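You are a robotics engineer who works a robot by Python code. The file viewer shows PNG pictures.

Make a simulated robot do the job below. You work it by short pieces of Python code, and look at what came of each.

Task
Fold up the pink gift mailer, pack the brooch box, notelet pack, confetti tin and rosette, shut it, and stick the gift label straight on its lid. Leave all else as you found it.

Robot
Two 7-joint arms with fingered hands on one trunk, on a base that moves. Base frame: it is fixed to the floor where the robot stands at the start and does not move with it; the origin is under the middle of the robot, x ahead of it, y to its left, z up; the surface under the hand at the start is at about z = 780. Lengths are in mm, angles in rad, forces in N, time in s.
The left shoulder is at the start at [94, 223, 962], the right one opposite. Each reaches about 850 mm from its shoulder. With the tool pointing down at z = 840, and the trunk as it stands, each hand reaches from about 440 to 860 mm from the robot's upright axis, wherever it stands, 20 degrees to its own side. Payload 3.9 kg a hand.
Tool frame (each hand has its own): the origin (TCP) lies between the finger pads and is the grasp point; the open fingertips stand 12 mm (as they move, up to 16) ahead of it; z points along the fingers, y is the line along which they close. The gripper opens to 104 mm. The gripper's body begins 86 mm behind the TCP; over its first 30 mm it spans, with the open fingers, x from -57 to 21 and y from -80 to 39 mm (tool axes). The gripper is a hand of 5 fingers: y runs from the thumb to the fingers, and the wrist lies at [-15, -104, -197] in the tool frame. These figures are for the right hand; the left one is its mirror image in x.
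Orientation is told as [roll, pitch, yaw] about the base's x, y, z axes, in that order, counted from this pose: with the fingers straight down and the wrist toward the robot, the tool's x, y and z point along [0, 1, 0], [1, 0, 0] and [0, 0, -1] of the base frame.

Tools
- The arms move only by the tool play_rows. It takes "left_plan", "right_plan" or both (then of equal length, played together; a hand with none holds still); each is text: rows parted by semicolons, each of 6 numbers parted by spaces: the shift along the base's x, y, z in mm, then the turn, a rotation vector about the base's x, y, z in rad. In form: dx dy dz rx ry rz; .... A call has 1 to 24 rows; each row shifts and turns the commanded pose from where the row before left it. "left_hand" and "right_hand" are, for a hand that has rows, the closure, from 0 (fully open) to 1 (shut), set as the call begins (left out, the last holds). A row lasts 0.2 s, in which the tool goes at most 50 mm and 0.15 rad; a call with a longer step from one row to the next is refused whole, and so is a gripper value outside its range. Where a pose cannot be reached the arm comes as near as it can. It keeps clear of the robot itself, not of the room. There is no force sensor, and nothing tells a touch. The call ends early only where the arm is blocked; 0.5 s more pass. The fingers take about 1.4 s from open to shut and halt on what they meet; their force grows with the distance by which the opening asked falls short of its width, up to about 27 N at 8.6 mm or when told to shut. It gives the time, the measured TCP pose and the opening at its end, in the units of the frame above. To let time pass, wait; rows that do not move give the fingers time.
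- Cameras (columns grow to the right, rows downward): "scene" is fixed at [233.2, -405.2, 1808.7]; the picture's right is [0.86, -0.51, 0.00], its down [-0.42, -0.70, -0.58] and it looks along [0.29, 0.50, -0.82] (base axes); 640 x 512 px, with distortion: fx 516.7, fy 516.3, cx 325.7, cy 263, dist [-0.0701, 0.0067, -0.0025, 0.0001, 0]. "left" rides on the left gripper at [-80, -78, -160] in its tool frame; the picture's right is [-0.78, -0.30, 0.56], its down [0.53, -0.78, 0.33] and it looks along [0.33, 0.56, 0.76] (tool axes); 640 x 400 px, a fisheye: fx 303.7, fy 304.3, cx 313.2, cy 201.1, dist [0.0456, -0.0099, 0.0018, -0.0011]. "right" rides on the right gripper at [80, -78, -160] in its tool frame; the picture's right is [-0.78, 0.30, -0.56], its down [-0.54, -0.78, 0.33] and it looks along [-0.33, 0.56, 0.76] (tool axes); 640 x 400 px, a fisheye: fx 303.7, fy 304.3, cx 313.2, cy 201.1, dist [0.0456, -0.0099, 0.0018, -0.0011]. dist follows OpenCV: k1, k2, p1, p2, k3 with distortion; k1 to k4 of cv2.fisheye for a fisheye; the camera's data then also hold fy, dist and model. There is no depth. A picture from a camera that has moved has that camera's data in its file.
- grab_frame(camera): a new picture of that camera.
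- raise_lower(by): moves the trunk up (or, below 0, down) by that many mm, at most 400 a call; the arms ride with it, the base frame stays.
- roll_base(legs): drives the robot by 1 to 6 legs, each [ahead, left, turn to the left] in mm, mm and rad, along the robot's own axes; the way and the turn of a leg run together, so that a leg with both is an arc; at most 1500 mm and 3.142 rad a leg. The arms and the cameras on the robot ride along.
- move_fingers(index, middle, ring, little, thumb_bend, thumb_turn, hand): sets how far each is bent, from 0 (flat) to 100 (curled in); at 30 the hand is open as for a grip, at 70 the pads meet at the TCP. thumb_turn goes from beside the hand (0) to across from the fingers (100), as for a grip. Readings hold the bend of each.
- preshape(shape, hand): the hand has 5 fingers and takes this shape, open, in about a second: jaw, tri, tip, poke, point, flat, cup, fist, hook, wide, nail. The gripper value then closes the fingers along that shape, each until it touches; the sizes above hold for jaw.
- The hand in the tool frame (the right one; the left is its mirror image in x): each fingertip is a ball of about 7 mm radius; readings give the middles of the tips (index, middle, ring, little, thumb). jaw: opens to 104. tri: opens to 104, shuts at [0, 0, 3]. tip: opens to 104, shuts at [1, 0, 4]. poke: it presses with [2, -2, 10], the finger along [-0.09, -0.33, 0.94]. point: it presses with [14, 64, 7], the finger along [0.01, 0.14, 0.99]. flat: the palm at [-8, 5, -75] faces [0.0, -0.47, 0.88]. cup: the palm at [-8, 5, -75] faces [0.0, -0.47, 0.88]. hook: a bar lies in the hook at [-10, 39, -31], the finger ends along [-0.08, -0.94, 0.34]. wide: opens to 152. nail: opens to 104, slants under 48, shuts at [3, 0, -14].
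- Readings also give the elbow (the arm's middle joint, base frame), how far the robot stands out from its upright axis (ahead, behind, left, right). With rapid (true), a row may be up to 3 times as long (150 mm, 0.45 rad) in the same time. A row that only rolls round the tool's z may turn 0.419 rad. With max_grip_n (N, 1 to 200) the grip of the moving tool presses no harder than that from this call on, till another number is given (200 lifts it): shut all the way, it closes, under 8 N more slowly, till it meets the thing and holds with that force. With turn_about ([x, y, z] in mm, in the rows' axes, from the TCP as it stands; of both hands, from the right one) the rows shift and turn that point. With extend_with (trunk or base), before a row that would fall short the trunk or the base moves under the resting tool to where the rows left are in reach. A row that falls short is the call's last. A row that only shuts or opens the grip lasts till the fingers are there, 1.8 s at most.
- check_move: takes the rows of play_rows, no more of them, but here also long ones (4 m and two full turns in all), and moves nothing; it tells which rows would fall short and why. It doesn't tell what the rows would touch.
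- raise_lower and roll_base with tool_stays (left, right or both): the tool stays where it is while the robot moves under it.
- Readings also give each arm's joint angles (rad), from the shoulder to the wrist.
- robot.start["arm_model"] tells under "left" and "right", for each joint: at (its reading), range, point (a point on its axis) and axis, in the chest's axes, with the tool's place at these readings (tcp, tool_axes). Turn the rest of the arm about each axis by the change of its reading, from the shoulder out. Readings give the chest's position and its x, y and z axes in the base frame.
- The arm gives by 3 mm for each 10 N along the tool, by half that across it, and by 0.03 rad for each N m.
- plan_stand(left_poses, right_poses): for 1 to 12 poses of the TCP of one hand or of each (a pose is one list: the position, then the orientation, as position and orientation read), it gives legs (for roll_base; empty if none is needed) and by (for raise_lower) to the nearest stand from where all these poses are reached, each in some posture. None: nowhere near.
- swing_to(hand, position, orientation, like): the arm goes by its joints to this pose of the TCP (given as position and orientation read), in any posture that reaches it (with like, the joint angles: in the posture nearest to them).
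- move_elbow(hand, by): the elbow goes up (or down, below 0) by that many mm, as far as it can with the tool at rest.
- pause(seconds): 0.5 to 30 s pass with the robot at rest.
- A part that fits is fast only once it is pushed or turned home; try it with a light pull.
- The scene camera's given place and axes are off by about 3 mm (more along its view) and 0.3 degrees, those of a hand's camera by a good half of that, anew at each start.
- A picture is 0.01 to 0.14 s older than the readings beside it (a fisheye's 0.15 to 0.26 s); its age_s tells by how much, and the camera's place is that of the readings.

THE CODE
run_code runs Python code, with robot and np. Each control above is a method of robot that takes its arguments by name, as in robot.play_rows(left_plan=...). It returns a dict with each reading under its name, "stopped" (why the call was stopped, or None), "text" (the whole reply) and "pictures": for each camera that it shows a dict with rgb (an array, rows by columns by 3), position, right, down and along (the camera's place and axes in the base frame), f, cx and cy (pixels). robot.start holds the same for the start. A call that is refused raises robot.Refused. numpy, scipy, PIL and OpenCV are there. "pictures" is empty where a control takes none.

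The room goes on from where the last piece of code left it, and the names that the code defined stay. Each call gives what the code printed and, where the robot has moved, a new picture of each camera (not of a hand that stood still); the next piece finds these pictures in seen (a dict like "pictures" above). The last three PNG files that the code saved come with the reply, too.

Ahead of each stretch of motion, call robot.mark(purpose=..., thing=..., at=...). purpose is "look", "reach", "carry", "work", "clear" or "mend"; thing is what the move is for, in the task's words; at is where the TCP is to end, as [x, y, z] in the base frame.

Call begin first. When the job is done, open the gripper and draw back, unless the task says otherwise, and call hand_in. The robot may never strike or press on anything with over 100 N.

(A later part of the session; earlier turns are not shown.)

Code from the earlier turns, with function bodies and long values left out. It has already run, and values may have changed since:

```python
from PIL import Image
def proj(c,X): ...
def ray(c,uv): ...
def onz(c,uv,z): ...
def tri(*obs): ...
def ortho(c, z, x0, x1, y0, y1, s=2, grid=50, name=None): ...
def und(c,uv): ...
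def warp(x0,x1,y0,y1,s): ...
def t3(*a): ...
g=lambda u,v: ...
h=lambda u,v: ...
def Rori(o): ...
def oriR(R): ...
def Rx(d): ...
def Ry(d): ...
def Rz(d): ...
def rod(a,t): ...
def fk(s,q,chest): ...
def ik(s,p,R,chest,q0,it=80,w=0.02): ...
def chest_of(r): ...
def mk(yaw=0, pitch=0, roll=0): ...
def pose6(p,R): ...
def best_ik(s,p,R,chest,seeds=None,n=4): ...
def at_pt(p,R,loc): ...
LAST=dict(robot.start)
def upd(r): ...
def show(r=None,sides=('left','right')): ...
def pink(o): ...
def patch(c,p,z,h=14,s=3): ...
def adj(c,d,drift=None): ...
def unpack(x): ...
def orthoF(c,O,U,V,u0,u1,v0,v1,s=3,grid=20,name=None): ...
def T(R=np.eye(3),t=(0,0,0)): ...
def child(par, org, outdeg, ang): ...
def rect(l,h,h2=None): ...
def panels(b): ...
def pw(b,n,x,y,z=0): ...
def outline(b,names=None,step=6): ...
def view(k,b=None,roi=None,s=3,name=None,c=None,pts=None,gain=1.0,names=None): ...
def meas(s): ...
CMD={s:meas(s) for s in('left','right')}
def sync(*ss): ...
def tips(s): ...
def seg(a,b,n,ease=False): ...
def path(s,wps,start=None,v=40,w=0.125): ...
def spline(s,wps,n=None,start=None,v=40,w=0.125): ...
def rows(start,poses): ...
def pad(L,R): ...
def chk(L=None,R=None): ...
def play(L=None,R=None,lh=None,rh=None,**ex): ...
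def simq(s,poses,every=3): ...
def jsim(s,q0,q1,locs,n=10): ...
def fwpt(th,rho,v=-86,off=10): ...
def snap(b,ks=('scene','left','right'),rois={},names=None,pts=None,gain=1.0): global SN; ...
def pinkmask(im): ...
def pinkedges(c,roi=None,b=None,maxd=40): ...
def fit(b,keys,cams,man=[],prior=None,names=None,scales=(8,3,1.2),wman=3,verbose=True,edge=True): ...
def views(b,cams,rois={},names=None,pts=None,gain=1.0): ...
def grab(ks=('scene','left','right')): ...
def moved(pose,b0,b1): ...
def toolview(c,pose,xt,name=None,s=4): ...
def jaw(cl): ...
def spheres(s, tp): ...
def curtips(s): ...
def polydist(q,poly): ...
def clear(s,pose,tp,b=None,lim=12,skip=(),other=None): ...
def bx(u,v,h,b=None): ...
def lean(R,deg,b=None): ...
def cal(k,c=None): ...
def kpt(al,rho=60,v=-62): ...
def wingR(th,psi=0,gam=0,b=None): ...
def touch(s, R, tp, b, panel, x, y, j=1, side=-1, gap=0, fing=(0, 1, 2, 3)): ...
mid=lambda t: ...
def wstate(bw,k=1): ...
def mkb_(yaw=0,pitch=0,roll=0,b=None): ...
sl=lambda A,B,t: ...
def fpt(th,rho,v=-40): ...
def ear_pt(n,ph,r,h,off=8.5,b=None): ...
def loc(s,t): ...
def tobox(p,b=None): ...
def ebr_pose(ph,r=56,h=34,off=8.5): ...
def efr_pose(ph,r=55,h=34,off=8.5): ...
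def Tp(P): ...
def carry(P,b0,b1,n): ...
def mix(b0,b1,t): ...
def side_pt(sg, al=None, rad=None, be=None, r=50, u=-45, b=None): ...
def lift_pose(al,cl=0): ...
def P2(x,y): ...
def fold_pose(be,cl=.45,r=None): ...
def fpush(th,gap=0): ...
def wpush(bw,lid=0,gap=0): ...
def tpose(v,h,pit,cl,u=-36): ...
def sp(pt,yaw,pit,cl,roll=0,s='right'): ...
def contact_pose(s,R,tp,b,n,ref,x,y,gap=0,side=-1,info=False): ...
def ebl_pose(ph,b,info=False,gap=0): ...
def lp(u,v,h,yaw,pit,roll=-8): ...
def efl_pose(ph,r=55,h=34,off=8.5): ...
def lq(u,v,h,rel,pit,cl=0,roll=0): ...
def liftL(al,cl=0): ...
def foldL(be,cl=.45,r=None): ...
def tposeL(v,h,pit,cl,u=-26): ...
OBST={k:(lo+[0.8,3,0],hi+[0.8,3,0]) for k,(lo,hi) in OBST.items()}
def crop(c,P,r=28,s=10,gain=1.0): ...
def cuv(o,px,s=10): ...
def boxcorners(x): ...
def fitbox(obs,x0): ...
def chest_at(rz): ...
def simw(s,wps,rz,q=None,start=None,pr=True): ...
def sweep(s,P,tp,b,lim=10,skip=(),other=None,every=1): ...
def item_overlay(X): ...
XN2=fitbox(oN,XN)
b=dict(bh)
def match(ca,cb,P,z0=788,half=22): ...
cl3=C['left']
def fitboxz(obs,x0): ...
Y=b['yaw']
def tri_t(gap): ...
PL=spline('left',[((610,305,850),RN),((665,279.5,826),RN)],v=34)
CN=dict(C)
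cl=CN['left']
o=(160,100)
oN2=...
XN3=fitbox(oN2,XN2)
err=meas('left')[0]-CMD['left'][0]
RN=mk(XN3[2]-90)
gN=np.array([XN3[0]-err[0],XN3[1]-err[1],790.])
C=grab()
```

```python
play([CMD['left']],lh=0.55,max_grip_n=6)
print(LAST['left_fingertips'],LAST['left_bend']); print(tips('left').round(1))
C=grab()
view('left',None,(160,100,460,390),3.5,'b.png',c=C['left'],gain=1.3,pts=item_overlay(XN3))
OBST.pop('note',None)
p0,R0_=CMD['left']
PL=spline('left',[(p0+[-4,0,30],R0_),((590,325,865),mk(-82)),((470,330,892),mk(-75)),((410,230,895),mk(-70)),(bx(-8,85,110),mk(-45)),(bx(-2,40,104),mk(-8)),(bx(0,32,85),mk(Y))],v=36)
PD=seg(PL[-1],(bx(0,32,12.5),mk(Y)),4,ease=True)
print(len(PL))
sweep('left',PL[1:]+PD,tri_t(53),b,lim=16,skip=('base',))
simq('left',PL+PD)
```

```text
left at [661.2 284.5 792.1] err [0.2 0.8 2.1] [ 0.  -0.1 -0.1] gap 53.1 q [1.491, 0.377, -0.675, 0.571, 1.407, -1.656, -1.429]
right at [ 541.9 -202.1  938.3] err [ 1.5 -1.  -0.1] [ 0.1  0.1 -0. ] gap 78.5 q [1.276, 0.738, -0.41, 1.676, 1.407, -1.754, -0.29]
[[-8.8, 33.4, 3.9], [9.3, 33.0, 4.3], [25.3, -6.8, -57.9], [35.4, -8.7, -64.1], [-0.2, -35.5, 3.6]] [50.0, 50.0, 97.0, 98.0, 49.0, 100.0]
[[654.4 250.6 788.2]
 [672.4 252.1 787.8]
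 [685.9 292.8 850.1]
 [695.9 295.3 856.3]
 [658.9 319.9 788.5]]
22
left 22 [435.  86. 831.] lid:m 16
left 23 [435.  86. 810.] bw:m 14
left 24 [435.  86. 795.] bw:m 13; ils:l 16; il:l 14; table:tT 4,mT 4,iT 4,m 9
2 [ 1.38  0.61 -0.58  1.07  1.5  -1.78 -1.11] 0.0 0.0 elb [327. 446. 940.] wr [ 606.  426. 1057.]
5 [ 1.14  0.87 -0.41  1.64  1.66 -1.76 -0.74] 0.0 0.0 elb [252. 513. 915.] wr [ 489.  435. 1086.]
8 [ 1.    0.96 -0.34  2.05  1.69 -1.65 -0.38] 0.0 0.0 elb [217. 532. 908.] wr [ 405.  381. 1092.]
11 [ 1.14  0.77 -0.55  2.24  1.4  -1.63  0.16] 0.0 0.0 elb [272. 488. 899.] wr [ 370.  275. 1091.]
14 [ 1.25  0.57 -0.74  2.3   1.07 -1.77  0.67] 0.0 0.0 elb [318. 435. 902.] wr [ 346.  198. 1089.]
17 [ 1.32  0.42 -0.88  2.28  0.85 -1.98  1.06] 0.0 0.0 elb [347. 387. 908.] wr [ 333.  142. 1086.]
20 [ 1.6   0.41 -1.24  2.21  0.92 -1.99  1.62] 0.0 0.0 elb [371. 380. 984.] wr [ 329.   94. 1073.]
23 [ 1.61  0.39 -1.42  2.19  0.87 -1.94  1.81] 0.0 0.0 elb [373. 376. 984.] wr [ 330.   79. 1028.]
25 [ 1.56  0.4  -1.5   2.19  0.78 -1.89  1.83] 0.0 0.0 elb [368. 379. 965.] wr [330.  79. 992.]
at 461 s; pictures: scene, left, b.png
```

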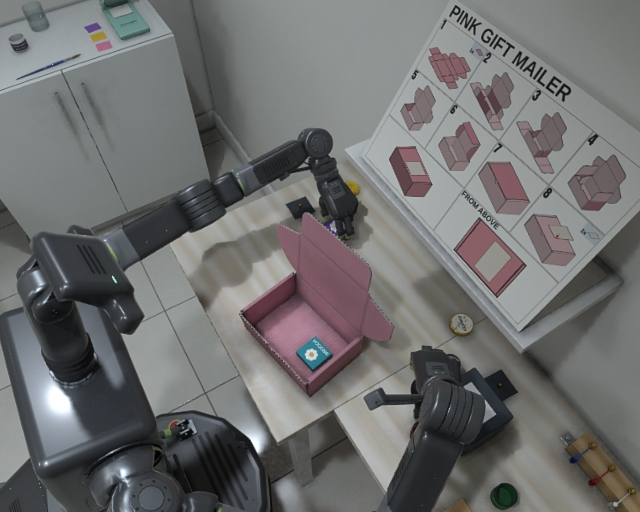

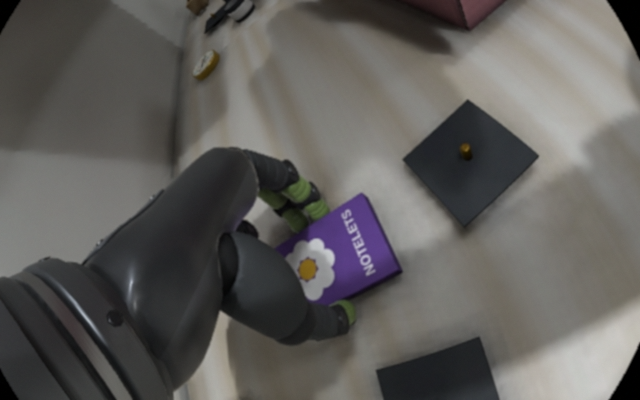

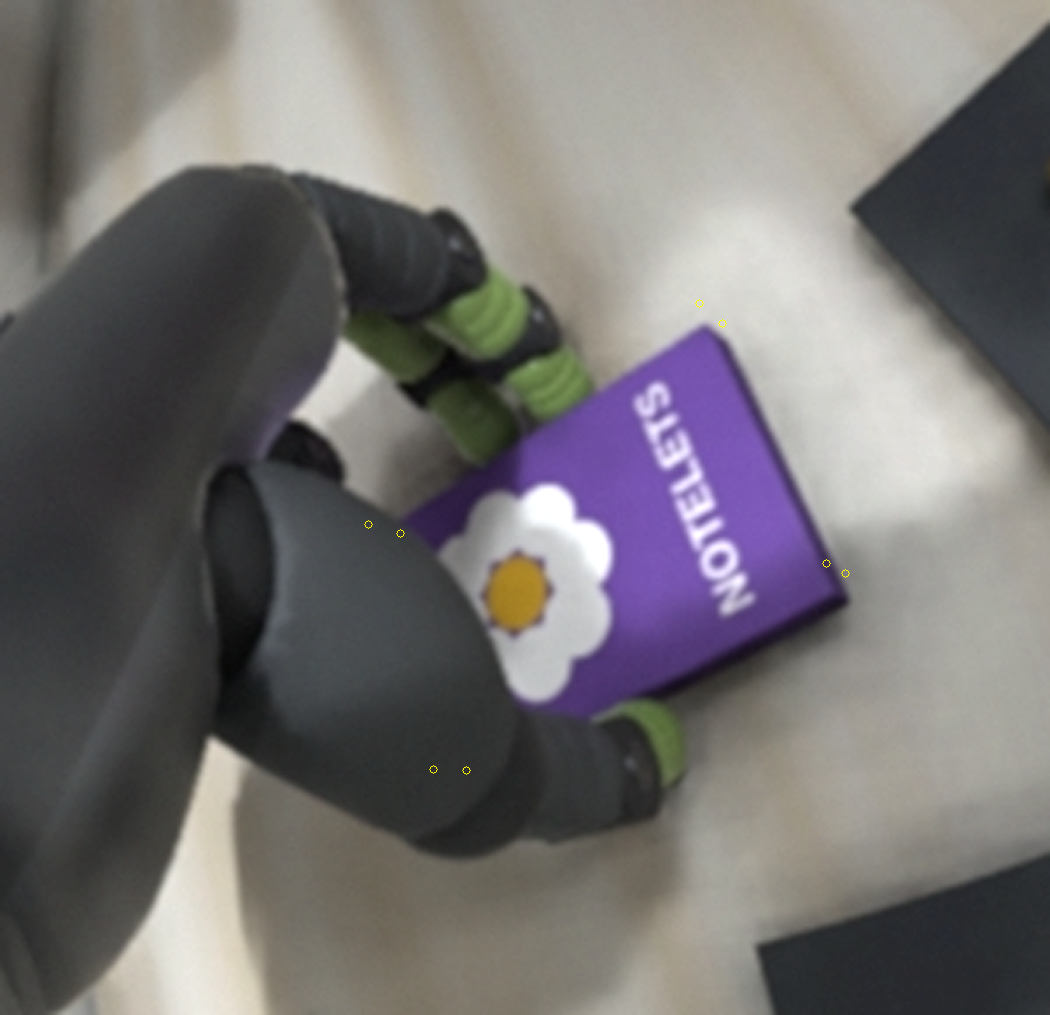

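```python
robot.mark(purpose='carry',thing='notelet pack',at=[float(v) for v in bx(0,32,13).round(0)])
play(PL[:2])
if LAST['left_finger_gap']>50.5:
    play(PL[2:])
C=grab()
view('scene',b,(190,190,420,420),5,'a.png',c=C['scene'],gain=1.2)
view('left',b,None,2,'b.png',c=C['left'],gain=1.3)
```

```text
left at [634.6 298.9 845. ] err [-0.7 -0.9  0.9] [ 0.1  0.  -0.3] gap 51.3 q [1.464, 0.511, -0.667, 0.871, 1.487, -1.73, -1.218]
right at [ 542.1 -201.9  938.5] err [ 1.7 -0.8  0.1] [ 0.1  0.1 -0. ] gap 78.5 q [1.278, 0.738, -0.41, 1.676, 1.408, -1.756, -0.288]
left at [435.6  84.6 866.4] err [ 0.3 -1.1 -1.1] [ 0.2 -0.2  0.1] gap 51.3 q [1.71, 0.384, -1.372, 2.196, 0.988, -1.974, 1.82]
right at [ 539.9 -202.3  936.5] err [-0.5 -1.2 -1.9] [ 0.1  0.1 -0. ] gap 78.5 q [1.281, 0.738, -0.41, 1.674, 1.407, -1.758, -0.288]
at 467 s; pictures: scene, left, a.png, b.png
```

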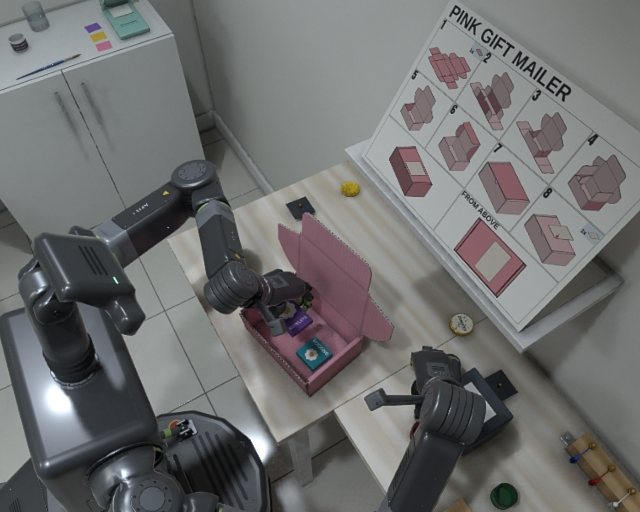

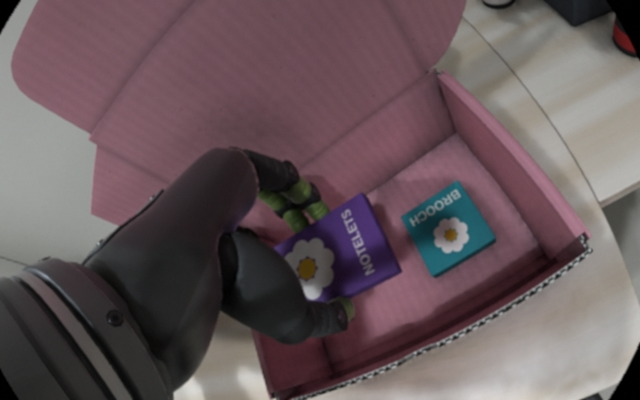

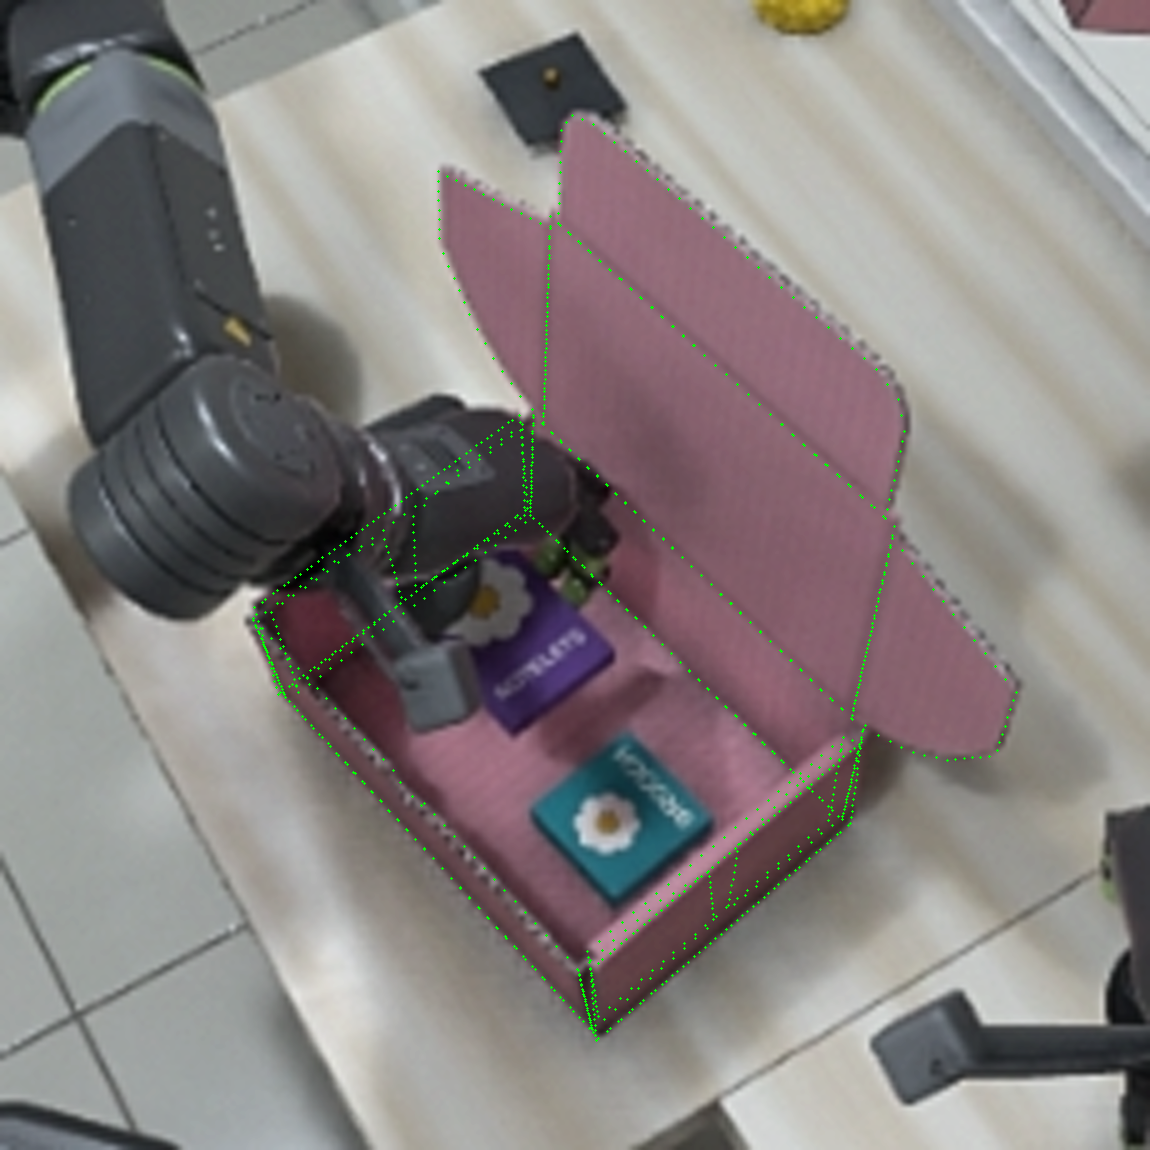

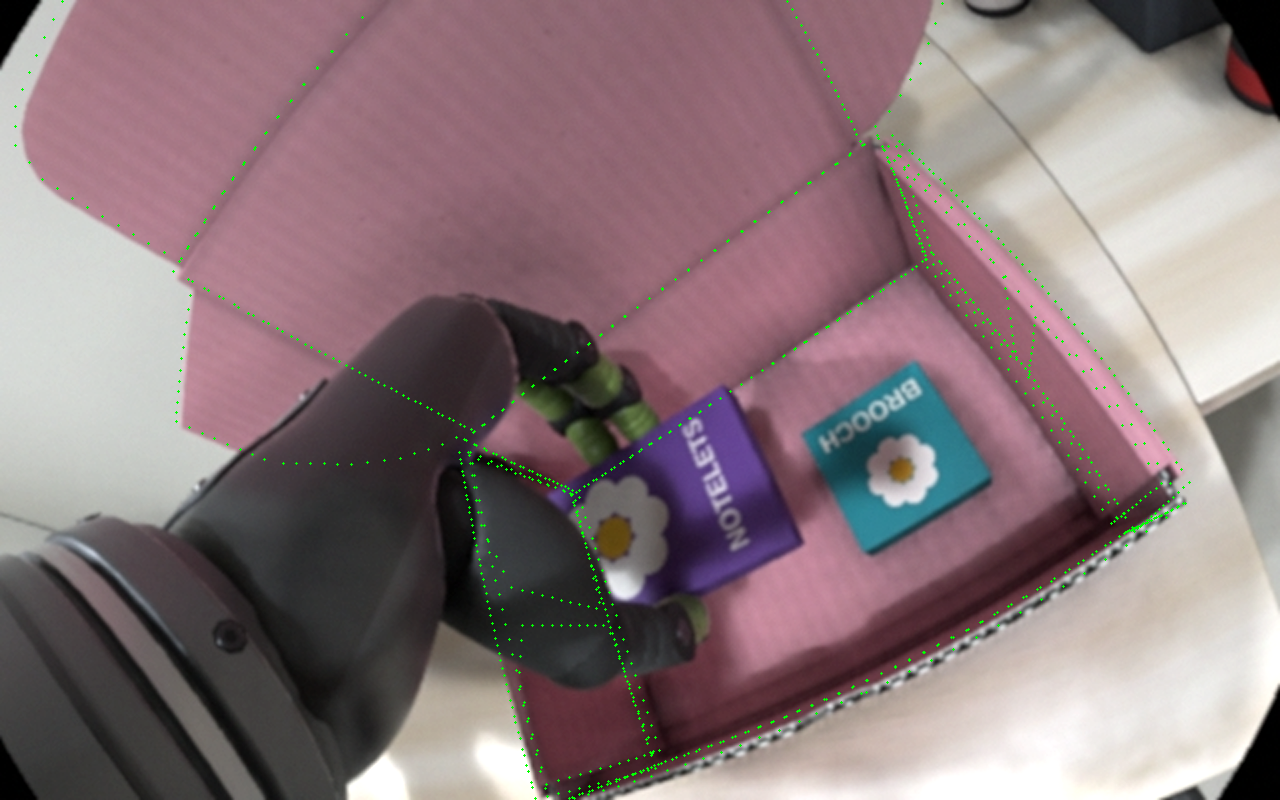

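```python
cl=C['left']
Bc=tobox(onz(cl,[cuv((0,0),p,2) for p in[(803,432),(917,362),(991,482),(868,548)]],798.5)); print(Bc.round(1),Bc.mean(0).round(1))
Nc=tobox(onz(cl,[cuv((0,0),p,2) for p in[(722,385),(797,537)]],meas('left')[0][2]-1.5)); print(Nc.round(1),tobox(meas('left')[0]).round(1))
gapv=Nc[:,1].min()-Bc[:,1].max(); print('gap',gapv)
vN=32+max(0,5-gapv)
play(seg(CMD['left'],(bx(0,vN,13.5),mk(Y)),4,ease=True))
robot.mark(purpose='clear',thing='notelet pack',at=[float(v) for v in bx(-5,40,105).round(0)])
play([CMD['left']],lh=0.38)
C=grab()
view('left',b,None,2,'b.png',c=C['left'],gain=1.3)
print(vN,tobox(tips('left')).round(1))
```

```text
[[ 26.  -17.2  16. ]
 [ 24.7 -71.1  16. ]
 [-31.  -69.7  16. ]
 [-28.6 -18.7  16. ]] [ -2.2 -44.2  16. ]
[[ 24.3 -11.   82.4]
 [-30.7 -11.4  82.4]] [ 0.1 30.8 83.9]
gap 5.824904573957838
left at [435.6  83.  797.8] err [ 0.3 -2.7  1.8] [ 0.1 -0.1 -0. ] gap 51.3 q [1.742, 0.398, -1.66, 2.194, 0.894, -1.768, 1.957]
right at [ 539.8 -202.   937. ] err [-0.6 -0.9 -1.4] [ 0.1  0.1 -0. ] gap 78.5 q [1.279, 0.738, -0.41, 1.676, 1.408, -1.756, -0.288]
left at [435.3  83.  797.9] err [ 0.  -2.7  1.9] [ 0.1 -0.2 -0.1] gap 64.5 q [1.742, 0.398, -1.66, 2.194, 0.894, -1.768, 1.955]
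right at [ 539.7 -202.1  936.9] err [-0.7 -1.  -1.5] [ 0.1  0.1 -0. ] gap 78.5 q [1.279, 0.738, -0.41, 1.674, 1.407, -1.756, -0.288]
32 [[ 38.   20.2  12.2]
 [ 38.9  37.   11.3]
 [ -7.1  54.   70.9]
 [ -7.9  66.1  79. ]
 [-40.4  29.   12.7]]
at 470 s; pictures: scene, left, b.png
```

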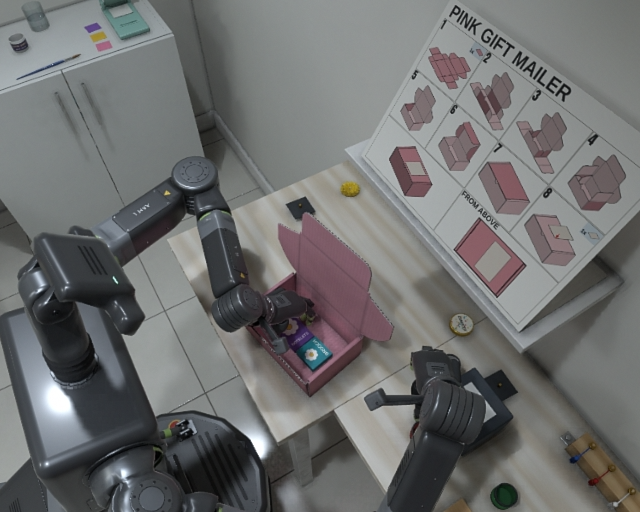

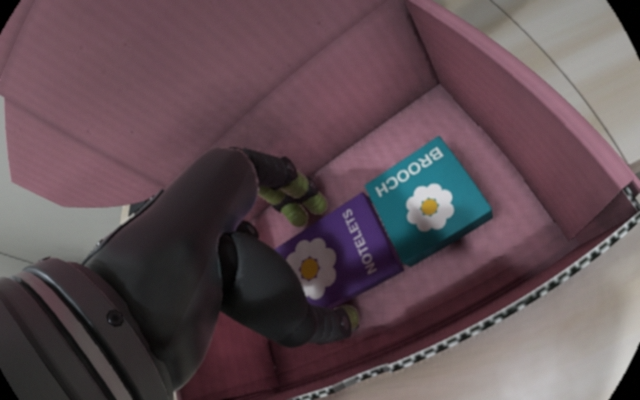

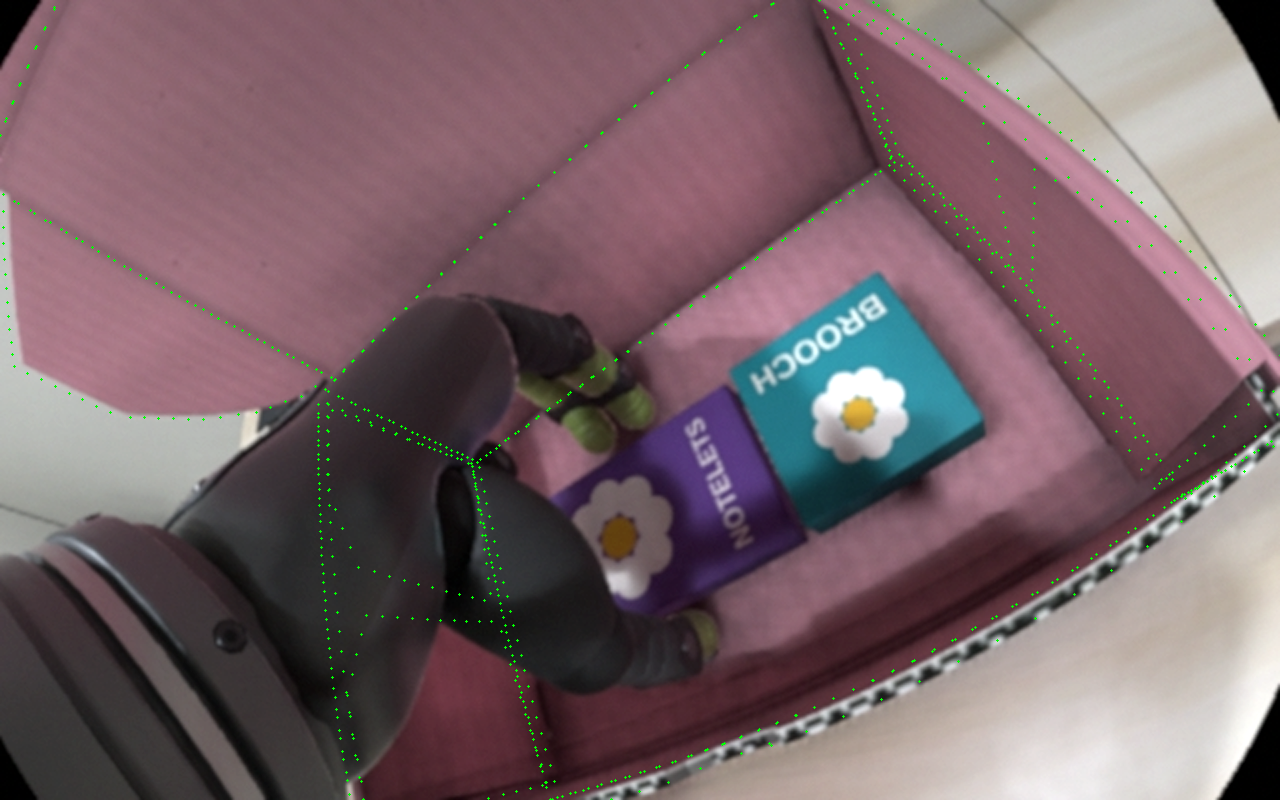

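```python
cs=C['scene']
tinS=onz(cs,cuv((431,296),(312,276)),796); rosS=onz(cs,cuv((321,159),(293,292)),796); print(tinS,rosS)
print('tin tri',tri((cs,cuv((431,296),(312,276))),(CN['left'],(222.5,73.5))))
print('ros tri',tri((cs,cuv((321,159),(293,292))),(cl3,cuv((160,100),(93,105),3.5))))
a=crop(CN['left'],(767,-95,790),r=28,s=10,gain=1.4); a2=crop(cl3,(770,382,790),r=28,s=10,gain=1.2)
Image.fromarray(np.hstack([a,a2])).save('a.png')
p0,R0_=CMD['left']
PL=spline('left',[(bx(0,32,55),R0_),(bx(-6,60,108),mk(-5)),((408,225,895),mk(-40)),((490,345,880),mk(-35)),((650,378,850),mk(-10)),((767,379,826),mk(0))],v=38)
PR=spline('right',[((620,-175,895),mk(45)),((705,-152,860),mk(30)),((765,-99,826),mk(22))],n=len(PL)-8)
print(len(PL),len(PR))
sweep('left',PL,lambda i:tri_t(64 if i<5 else 75),b,lim=16,skip=('base',)); sweep('right',PR,tri_t(75),b,lim=16)
simq('left',PL); simq('right',PR)
```

```text
[766.984 -94.616 796.   ] [768.389 377.105 796.   ]
tin tri (array([767.785, -93.863, 792.777]), [0.8, 0.8])
ros tri (array([772.88 , 383.58 , 787.087]), [0.3, 0.3])
20 12
left 0 [435.  86. 834.] bw:m 15; lid:m 13
left 9 [427. 277. 892.] wl:m 8
left 19 [767. 379. 826.] wall:m 14
right 4 [ 639. -170.  887.] disp:tT 14
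right 5 [ 660. -165.  878.] shelf:wrist 10; disp:tT 7,t 16
right 6 [ 681. -160.  870.] shelf:wrist 6; disp:tT 8,t 12
right 7 [ 701. -154.  862.] shelf:wrist 7; disp:t 15,tT 16
right 8 [ 719. -145.  853.] shelf:wrist 14
right 9 [ 735. -132.  844.] whitejar:tT 13
right 10 [ 751. -116.  835.] whitejar:tT 9,t 16
2 [ 1.9   0.56 -1.48  2.29  1.11 -1.69  1.65] 0.0 0.0 elb [ 351.  424. 1065.] wr [ 322.  123. 1084.]
5 [ 1.87  0.92 -1.41  2.39  1.21 -1.39  1.11] 0.0 0.0 elb [ 279.  514. 1052.] wr [ 323.  217. 1091.]
8 [ 1.82  1.27 -1.37  2.33  1.5  -1.14  0.43] 0.0 0.0 elb [ 182.  572. 1038.] wr [ 339.  319. 1092.]
11 [ 1.76  1.35 -1.39  2.01  1.61 -1.08  0.05] 0.0 0.0 elb [ 157.  581. 1031.] wr [ 404.  412. 1079.]
14 [ 1.74  1.15 -1.43  1.68  1.45 -1.05  0.21] 0.0 0.0 elb [ 219.  556. 1027.] wr [ 488.  421. 1060.]
17 [ 1.73  0.83 -1.47  1.2   1.34 -1.01  0.3 ] 0.0 0.0 elb [ 302.  494. 1021.] wr [ 591.  405. 1038.]
19 [ 1.73  0.52 -1.45  0.65  1.38 -0.96  0.15] 0.0 0.0 elb [ 360.  412. 1017.] wr [ 663.  394. 1023.]
2 [ 1.3   0.63 -0.5   1.52  1.23 -1.64 -0.27] 0.0 0.0 elb [ 318. -365.  920.] wr [ 539. -269. 1103.]
5 [ 1.35  0.51 -0.58  1.31  1.06 -1.51 -0.22] 0.0 0.0 elb [ 341. -331.  923.] wr [ 587. -242. 1076.]
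8 [ 1.42  0.37 -0.64  1.04  0.91 -1.37 -0.14] 0.0 0.0 elb [ 365. -286.  935.] wr [ 634. -207. 1050.]
11 [ 1.51  0.17 -0.7   0.69  0.8  -1.19 -0.1 ] 0.1 0.0 elb [ 386. -223.  958.] wr [ 674. -152. 1023.]
at 470 s; pictures: a.png
```

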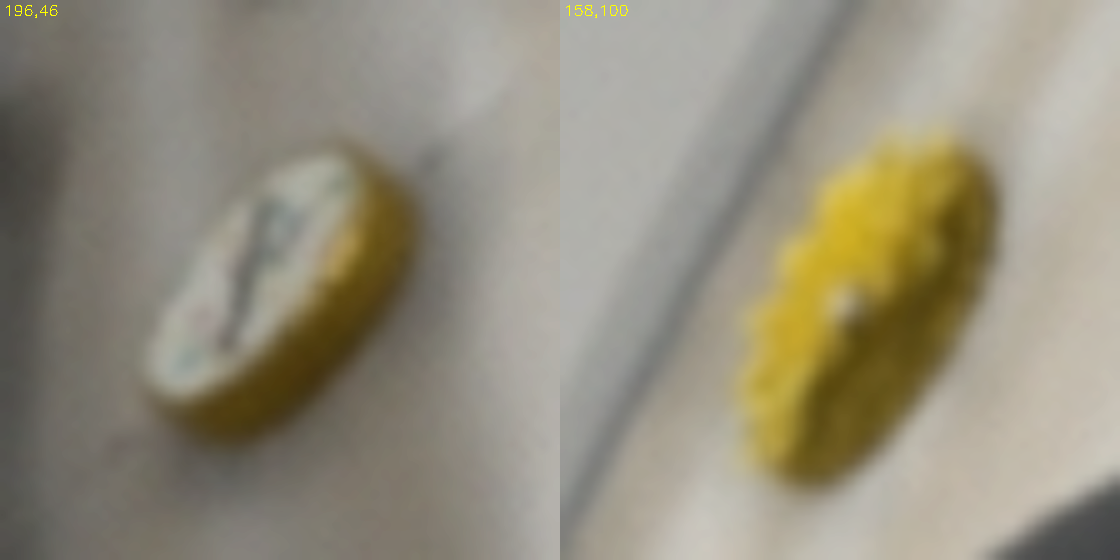

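```python
PL=spline('left',[(bx(0,32,55),R0_),(bx(-8,60,108),mk(-5)),((398,235,895),mk(-40)),((480,355,880),mk(-35)),((650,382,850),mk(-10)),((767,381,828),mk(0))],v=38)
PR=spline('right',[((610,-160,893),mk(48)),((675,-122,856),mk(38)),((764,-95,828),mk(22))],n=10)
sweep('left',PL,lambda i:tri_t(64 if i<5 else 75),b,lim=16,skip=('base',)); sweep('right',PR,tri_t(75),b,lim=20)
PR=[CMD['right']]*(len(PL)-len(PR))+PR
chk(PL,PR)
```

```text
left 0 [435.  86. 834.] bw:m 15; lid:m 13
left 19 [767. 381. 828.] wall:m 14
right 3 [ 623. -152.  885.] disp:tT 17
right 5 [ 665. -127.  861.] shelf:wrist 19
right 6 [ 688. -117.  851.] whitejar:tT 20
right 7 [ 712. -108.  842.] whitejar:tT 11
right 8 [ 737. -101.  834.] whitejar:tT 9,t 16
right 9 [764. -95. 828.] wall:m 18
every row is in reach
left fingertips at the last pose, as now bent (base frame): [[805.0, 371.0, 824.0], [805.0, 388.0, 824.0], [760.0, 405.0, 884.0], [759.0, 417.0, 892.0], [726.0, 380.0, 825.0]]
right fingertips at the last pose, as now bent (base frame): [[804.0, -72.0, 824.0], [810.0, -87.0, 824.0], [817.0, -103.0, 827.0], [823.0, -116.0, 842.0], [720.0, -112.0, 825.0]]
at 470 s; pictures: scene
```

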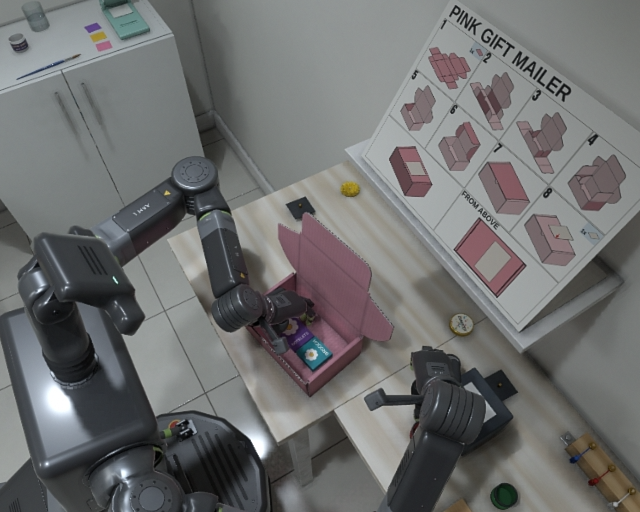

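```python
PR=spline('right',[((610,-160,893),mk(48)),((675,-120,860),mk(38)),((738,-98,845),mk(27)),((765,-95,828),mk(22))],n=11)
sweep('right',PR,tri_t(75),b,lim=18)
robot.mark(purpose='reach',thing='confetti tin',at=[765,-95,828])
upd(robot.preshape(shape='tri',hand='right'))
play(PL[:6])
play(PL[6:],[CMD['right']]*3+PR,lh=0.27,rh=0.27)
C=grab(); CT=dict(C)
view('right',None,(180,100,480,390),3.5,'a.png',c=C['right'],gain=1.5,pts=[(767.5,-94.2,795)])
view('left',None,(160,100,460,390),3.5,'b.png',c=C['left'],gain=1.3,pts=[(769,379,795)])
```

```text
right 6 [ 675. -120.  860.] shelf:wrist 16
right 7 [ 698. -110.  855.] shelf:wrist 14
right 8 [ 721. -102.  850.] shelf:wrist 17
right 9 [744. -97. 842.] whitejar:tT 18
right 10 [765. -95. 828.] wall:m 17
left at [405.5 166.7 895.9] err [-0.5 -1.5  1.8] [-0.1 -0.2 -0.1] gap 64.6 q [1.899, 0.941, -1.44, 2.423, 1.222, -1.365, 1.119]
right at [ 540.1 -201.2  937.6] err [-0.3 -0.1 -0.8] [ 0.1  0.1 -0. ] gap 98.6 q [1.271, 0.737, -0.412, 1.67, 1.403, -1.749, -0.295]
left at [766.7 378.5 829.1] err [-0.3 -2.5  1.1] [ 0.1 -0.3 -0.4] gap 76.5 q [1.745, 0.546, -1.48, 0.712, 1.381, -0.958, 0.192]
right at [763.1 -94.8 826.2] err [-1.9  0.2 -1.8] [ 0.2 -0.1  0.5] gap 76.4 q [1.499, 0.183, -0.682, 0.738, 0.801, -1.211, -0.091]
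at 476 s; pictures: scene, right, left, a.png, b.png
```

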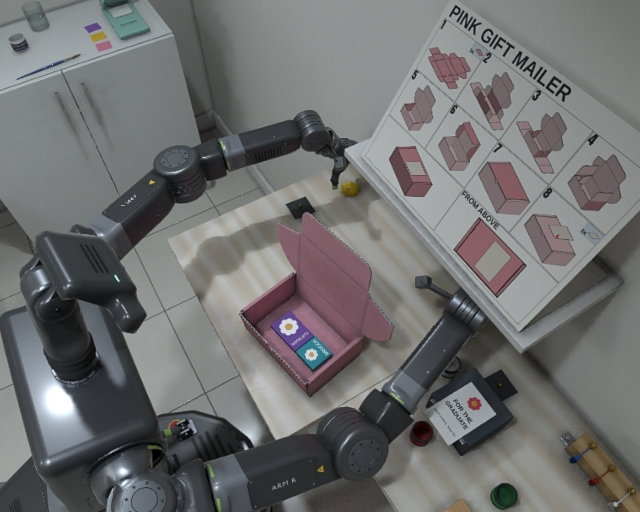

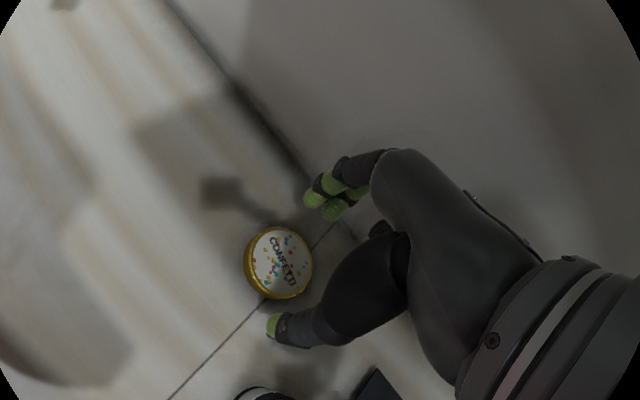

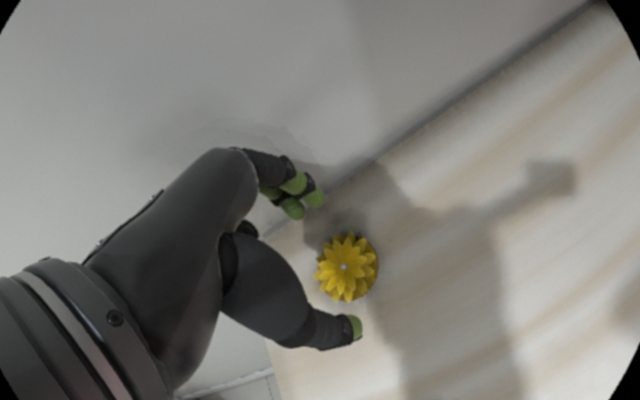

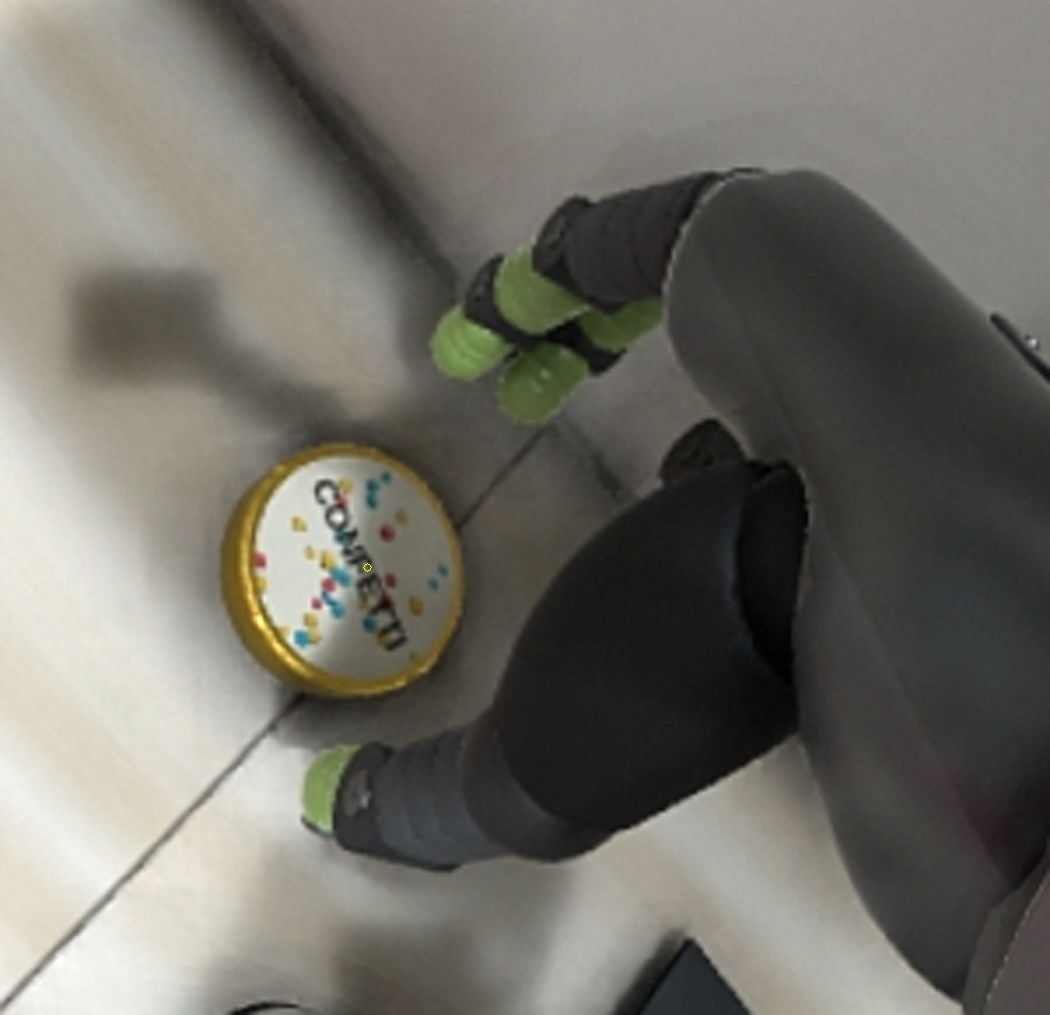

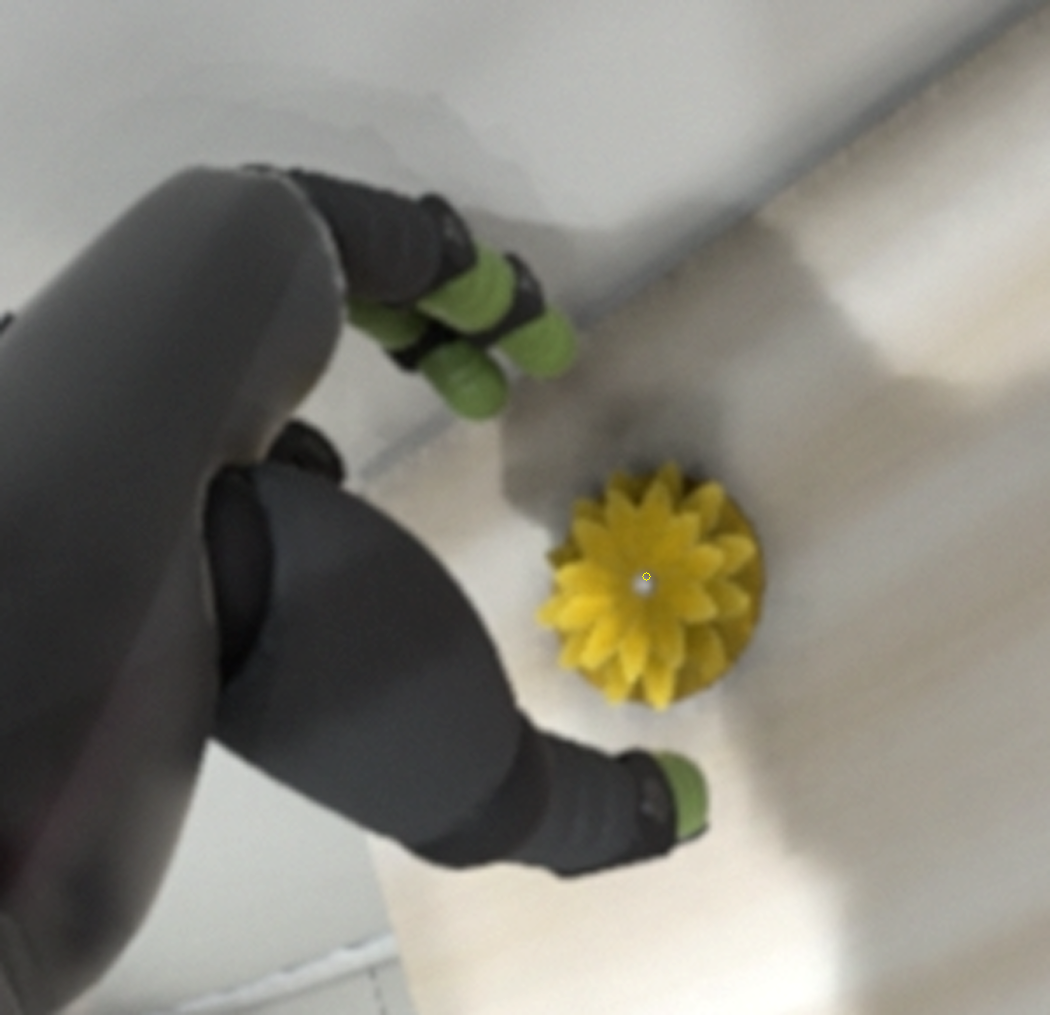

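```python
def circ(P):
    P=np.array(P)[:,:2]; A=np.c_[2*P,np.ones(len(P))]; x=np.linalg.lstsq(A,(P**2).sum(1),rcond=None)[0]
    return x[:2].round(1),round(2*np.sqrt(x[2]+x[0]**2+x[1]**2),1)
cr=CT['right']; cl=CT['left']
for z in(793,796):
    print('tin white',z,circ(onz(cr,[cuv((180,100),p,3.5) for p in[(335,457),(254,560),(457,580),(360,677),(420,490),(283,640),(275,490),(435,645)]],z)))
print('tin bottom',circ(onz(cr,[cuv((180,100),p,3.5) for p in[(221,575),(232,520),(238,635),(275,678),(320,696),(262,478)]],781)))
print('ros base',circ(onz(cl,[cuv((160,100),p,3.5) for p in[(765,590),(758,535),(752,640),(725,678),(685,700),(730,495),(695,478)]],782)))
for z in(788,792,796,800): print(z,'pearl',onz(cl,cuv((160,100),(643,584),3.5),z).round(1),circ(onz(cl,[cuv((160,100),p,3.5) for p in[(672,462),(720,485),(757,548),(662,710),(610,704),(560,664),(538,615),(580,503),(618,475)]],z)))
print(tri((cl,cuv((160,100),(643,584),3.5)),(cl3,cuv((158,100),(287,306),10))))
```

```text
tin white 793 (array([767.6, -93.2]), np.float64(48.4))
tin white 796 (array([765.9, -92.6]), np.float64(47.7))
tin bottom (array([767.3, -93.5]), np.float64(53.6))
ros base (array([770.5, 382.8]), np.float64(51.5))
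788 pearl [770.6 383.1 788. ] (array([770.2, 382.9]), np.float64(53.8))
792 pearl [769.  381.5 792. ] (array([768.6, 381.2]), np.float64(52.7))
796 pearl [767.4 379.8 796. ] (array([767. , 379.6]), np.float64(51.6))
800 pearl [765.7 378.1 800. ] (array([765.3, 377.9]), np.float64(50.5))
(array([771.161, 383.815, 786.957]), [0.2, 0.2])
at 476 s; pictures: none, as the robot has not moved
```

```python
gT=np.array([768.4,-93.4,793.]); gR=np.array([770.8,384.3,790.])
robot.mark(purpose='reach',thing='confetti tin and rosette',at=[768,-93,793])
play(seg(CMD['left'],(gR,mk(0)),3,ease=True),seg(CMD['right'],(gT,mk(22)),3,ease=True))
print(tips('left').round(1)[[0,1,4]],tips('right').round(1)[[0,1,4]])
C=grab()
view('right',None,(180,100,480,390),3.5,'a.png',c=C['right'],gain=1.5,pts=[(767.4,-93.4,793)])
view('left',None,(160,100,460,390),3.5,'b.png',c=C['left'],gain=1.3,pts=[(770.5,382.8,788)])
```

```text
left at [771.6 382.  790.8] err [ 0.8 -2.3  0.8] [-0.1 -0.5 -0.3] gap 76.4 q [1.677, 0.513, -1.457, 0.635, 1.382, -0.894, 0.141]
right at [767.6 -94.3 791.2] err [-0.8 -0.9 -1.8] [ 0.2 -0.1  0.5] gap 76.3 q [1.463, 0.162, -0.682, 0.682, 0.791, -1.136, -0.122]
[[816.5 373.8 786.7]
 [816.3 389.6 787.4]
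 [725.2 381.8 788.2]] [[ 806.   -68.5  787.7]
 [ 812.8  -85.2  787.8]
 [ 725.1 -111.7  788.3]]
at 477 s; pictures: scene, right, left, a.png, b.png
```

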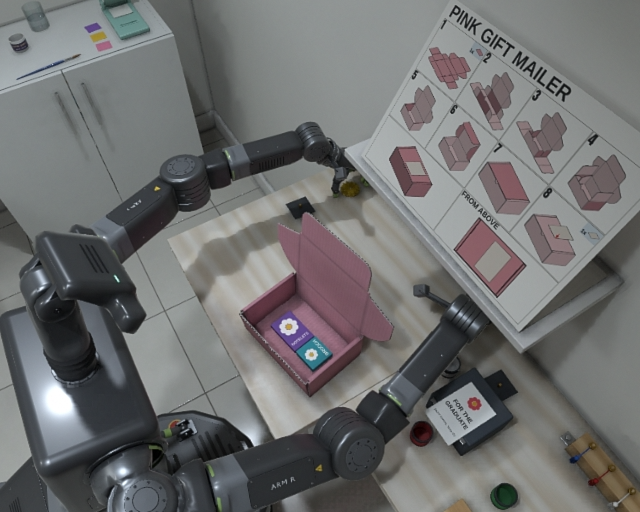

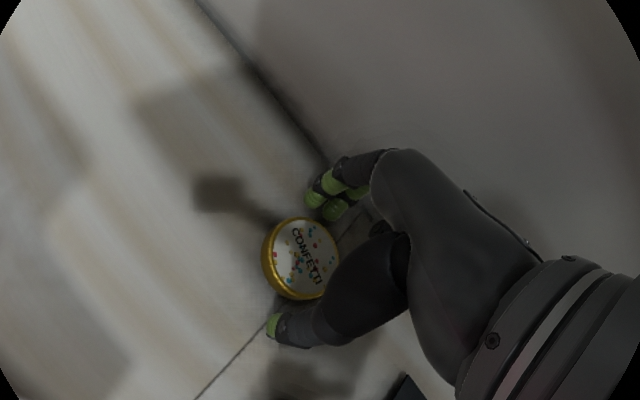

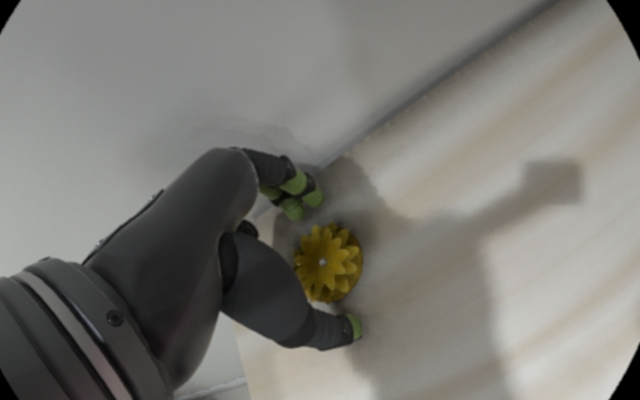

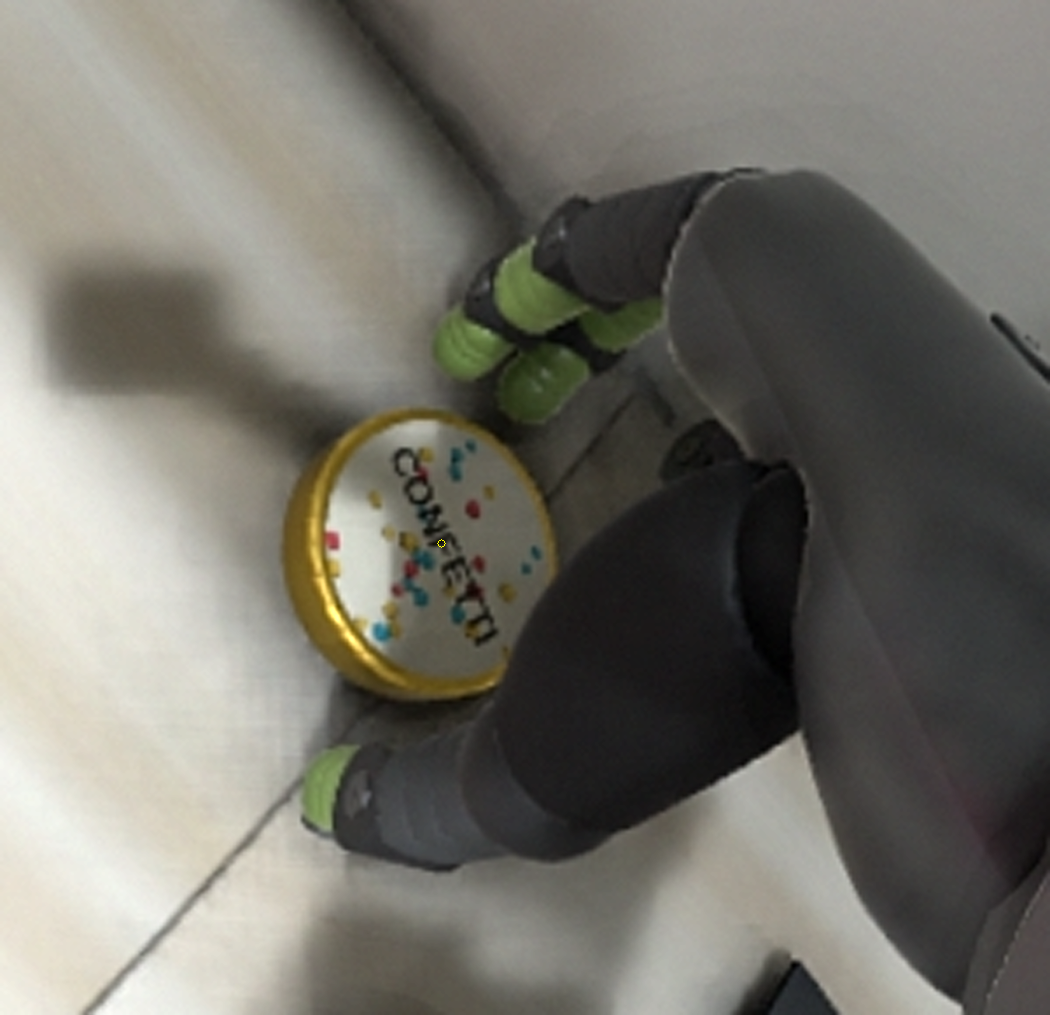

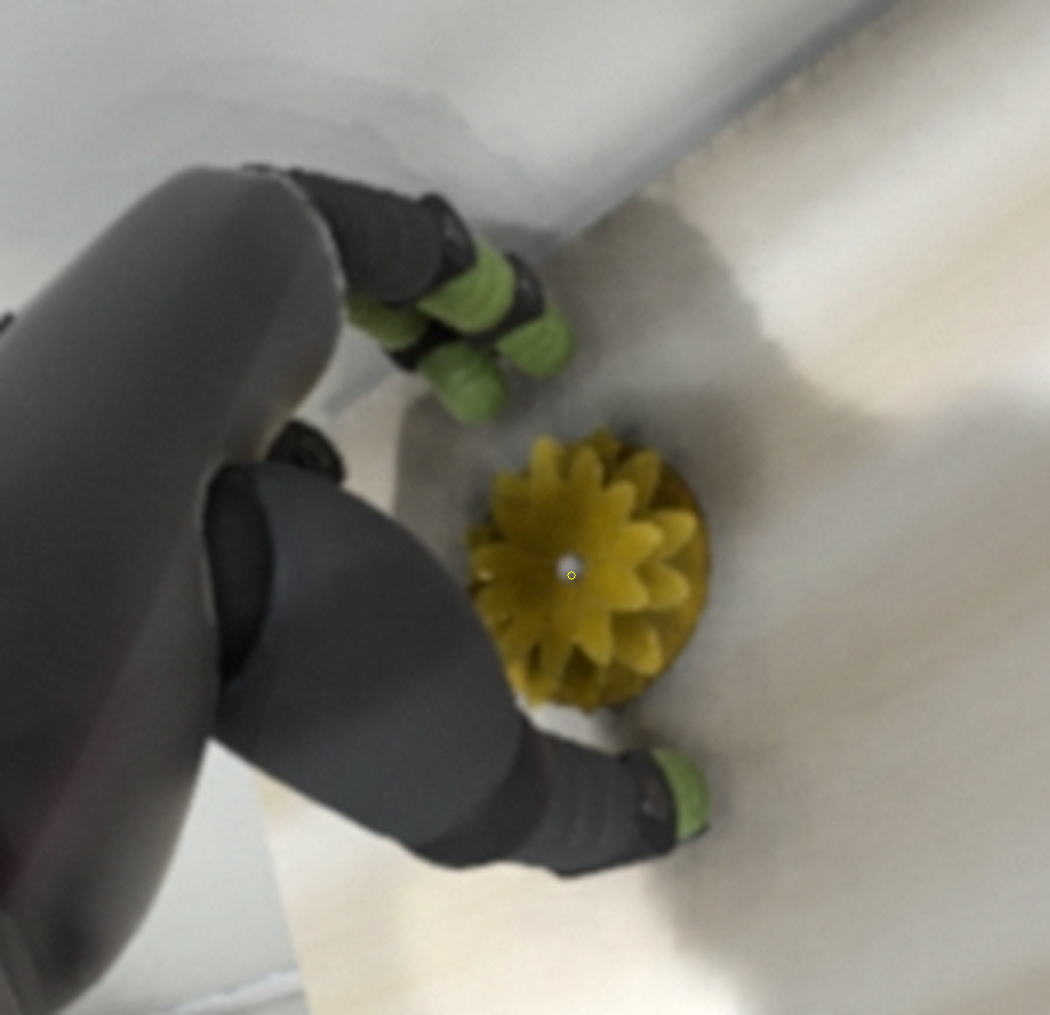

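```python
play([(CMD['left'][0]+[0,0,-1],CMD['left'][1])],[CMD['right']],lh=0.6,rh=0.58,max_grip_n=6)
print(LAST['left_fingertips'],LAST['right_fingertips'])
C=grab()
view('right',None,(180,100,480,390),3.5,'a.png',c=C['right'],gain=1.5,pts=[(767.4,-93.4,793)])
view('left',None,(160,100,460,390),3.5,'b.png',c=C['left'],gain=1.3,pts=[(770.5,382.8,788)])
```

```text
left at [770.9 381.4 791.3] err [ 0.1 -2.9  2.3] [-0.2 -0.3 -0.3] gap 54.2 q [1.677, 0.508, -1.456, 0.625, 1.384, -0.897, 0.136]
right at [767.2 -94.3 791.5] err [-1.2 -0.9 -1.5] [ 0.2 -0.1  0.5] gap 52.9 q [1.464, 0.161, -0.682, 0.674, 0.792, -1.134, -0.124]
[[-8.9, 33.1, 4.0], [7.9, 31.8, 4.5], [24.9, -6.9, -55.0], [35.8, -8.6, -61.6], [0.1, -36.6, 2.7]] [[9.1, 33.8, 4.1], [-9.2, 32.7, 4.1], [-25.5, -6.4, -55.5], [-35.6, -7.9, -61.9], [0.7, -33.7, 2.6]]
at 478 s; pictures: scene, right, left, a.png, b.png
```

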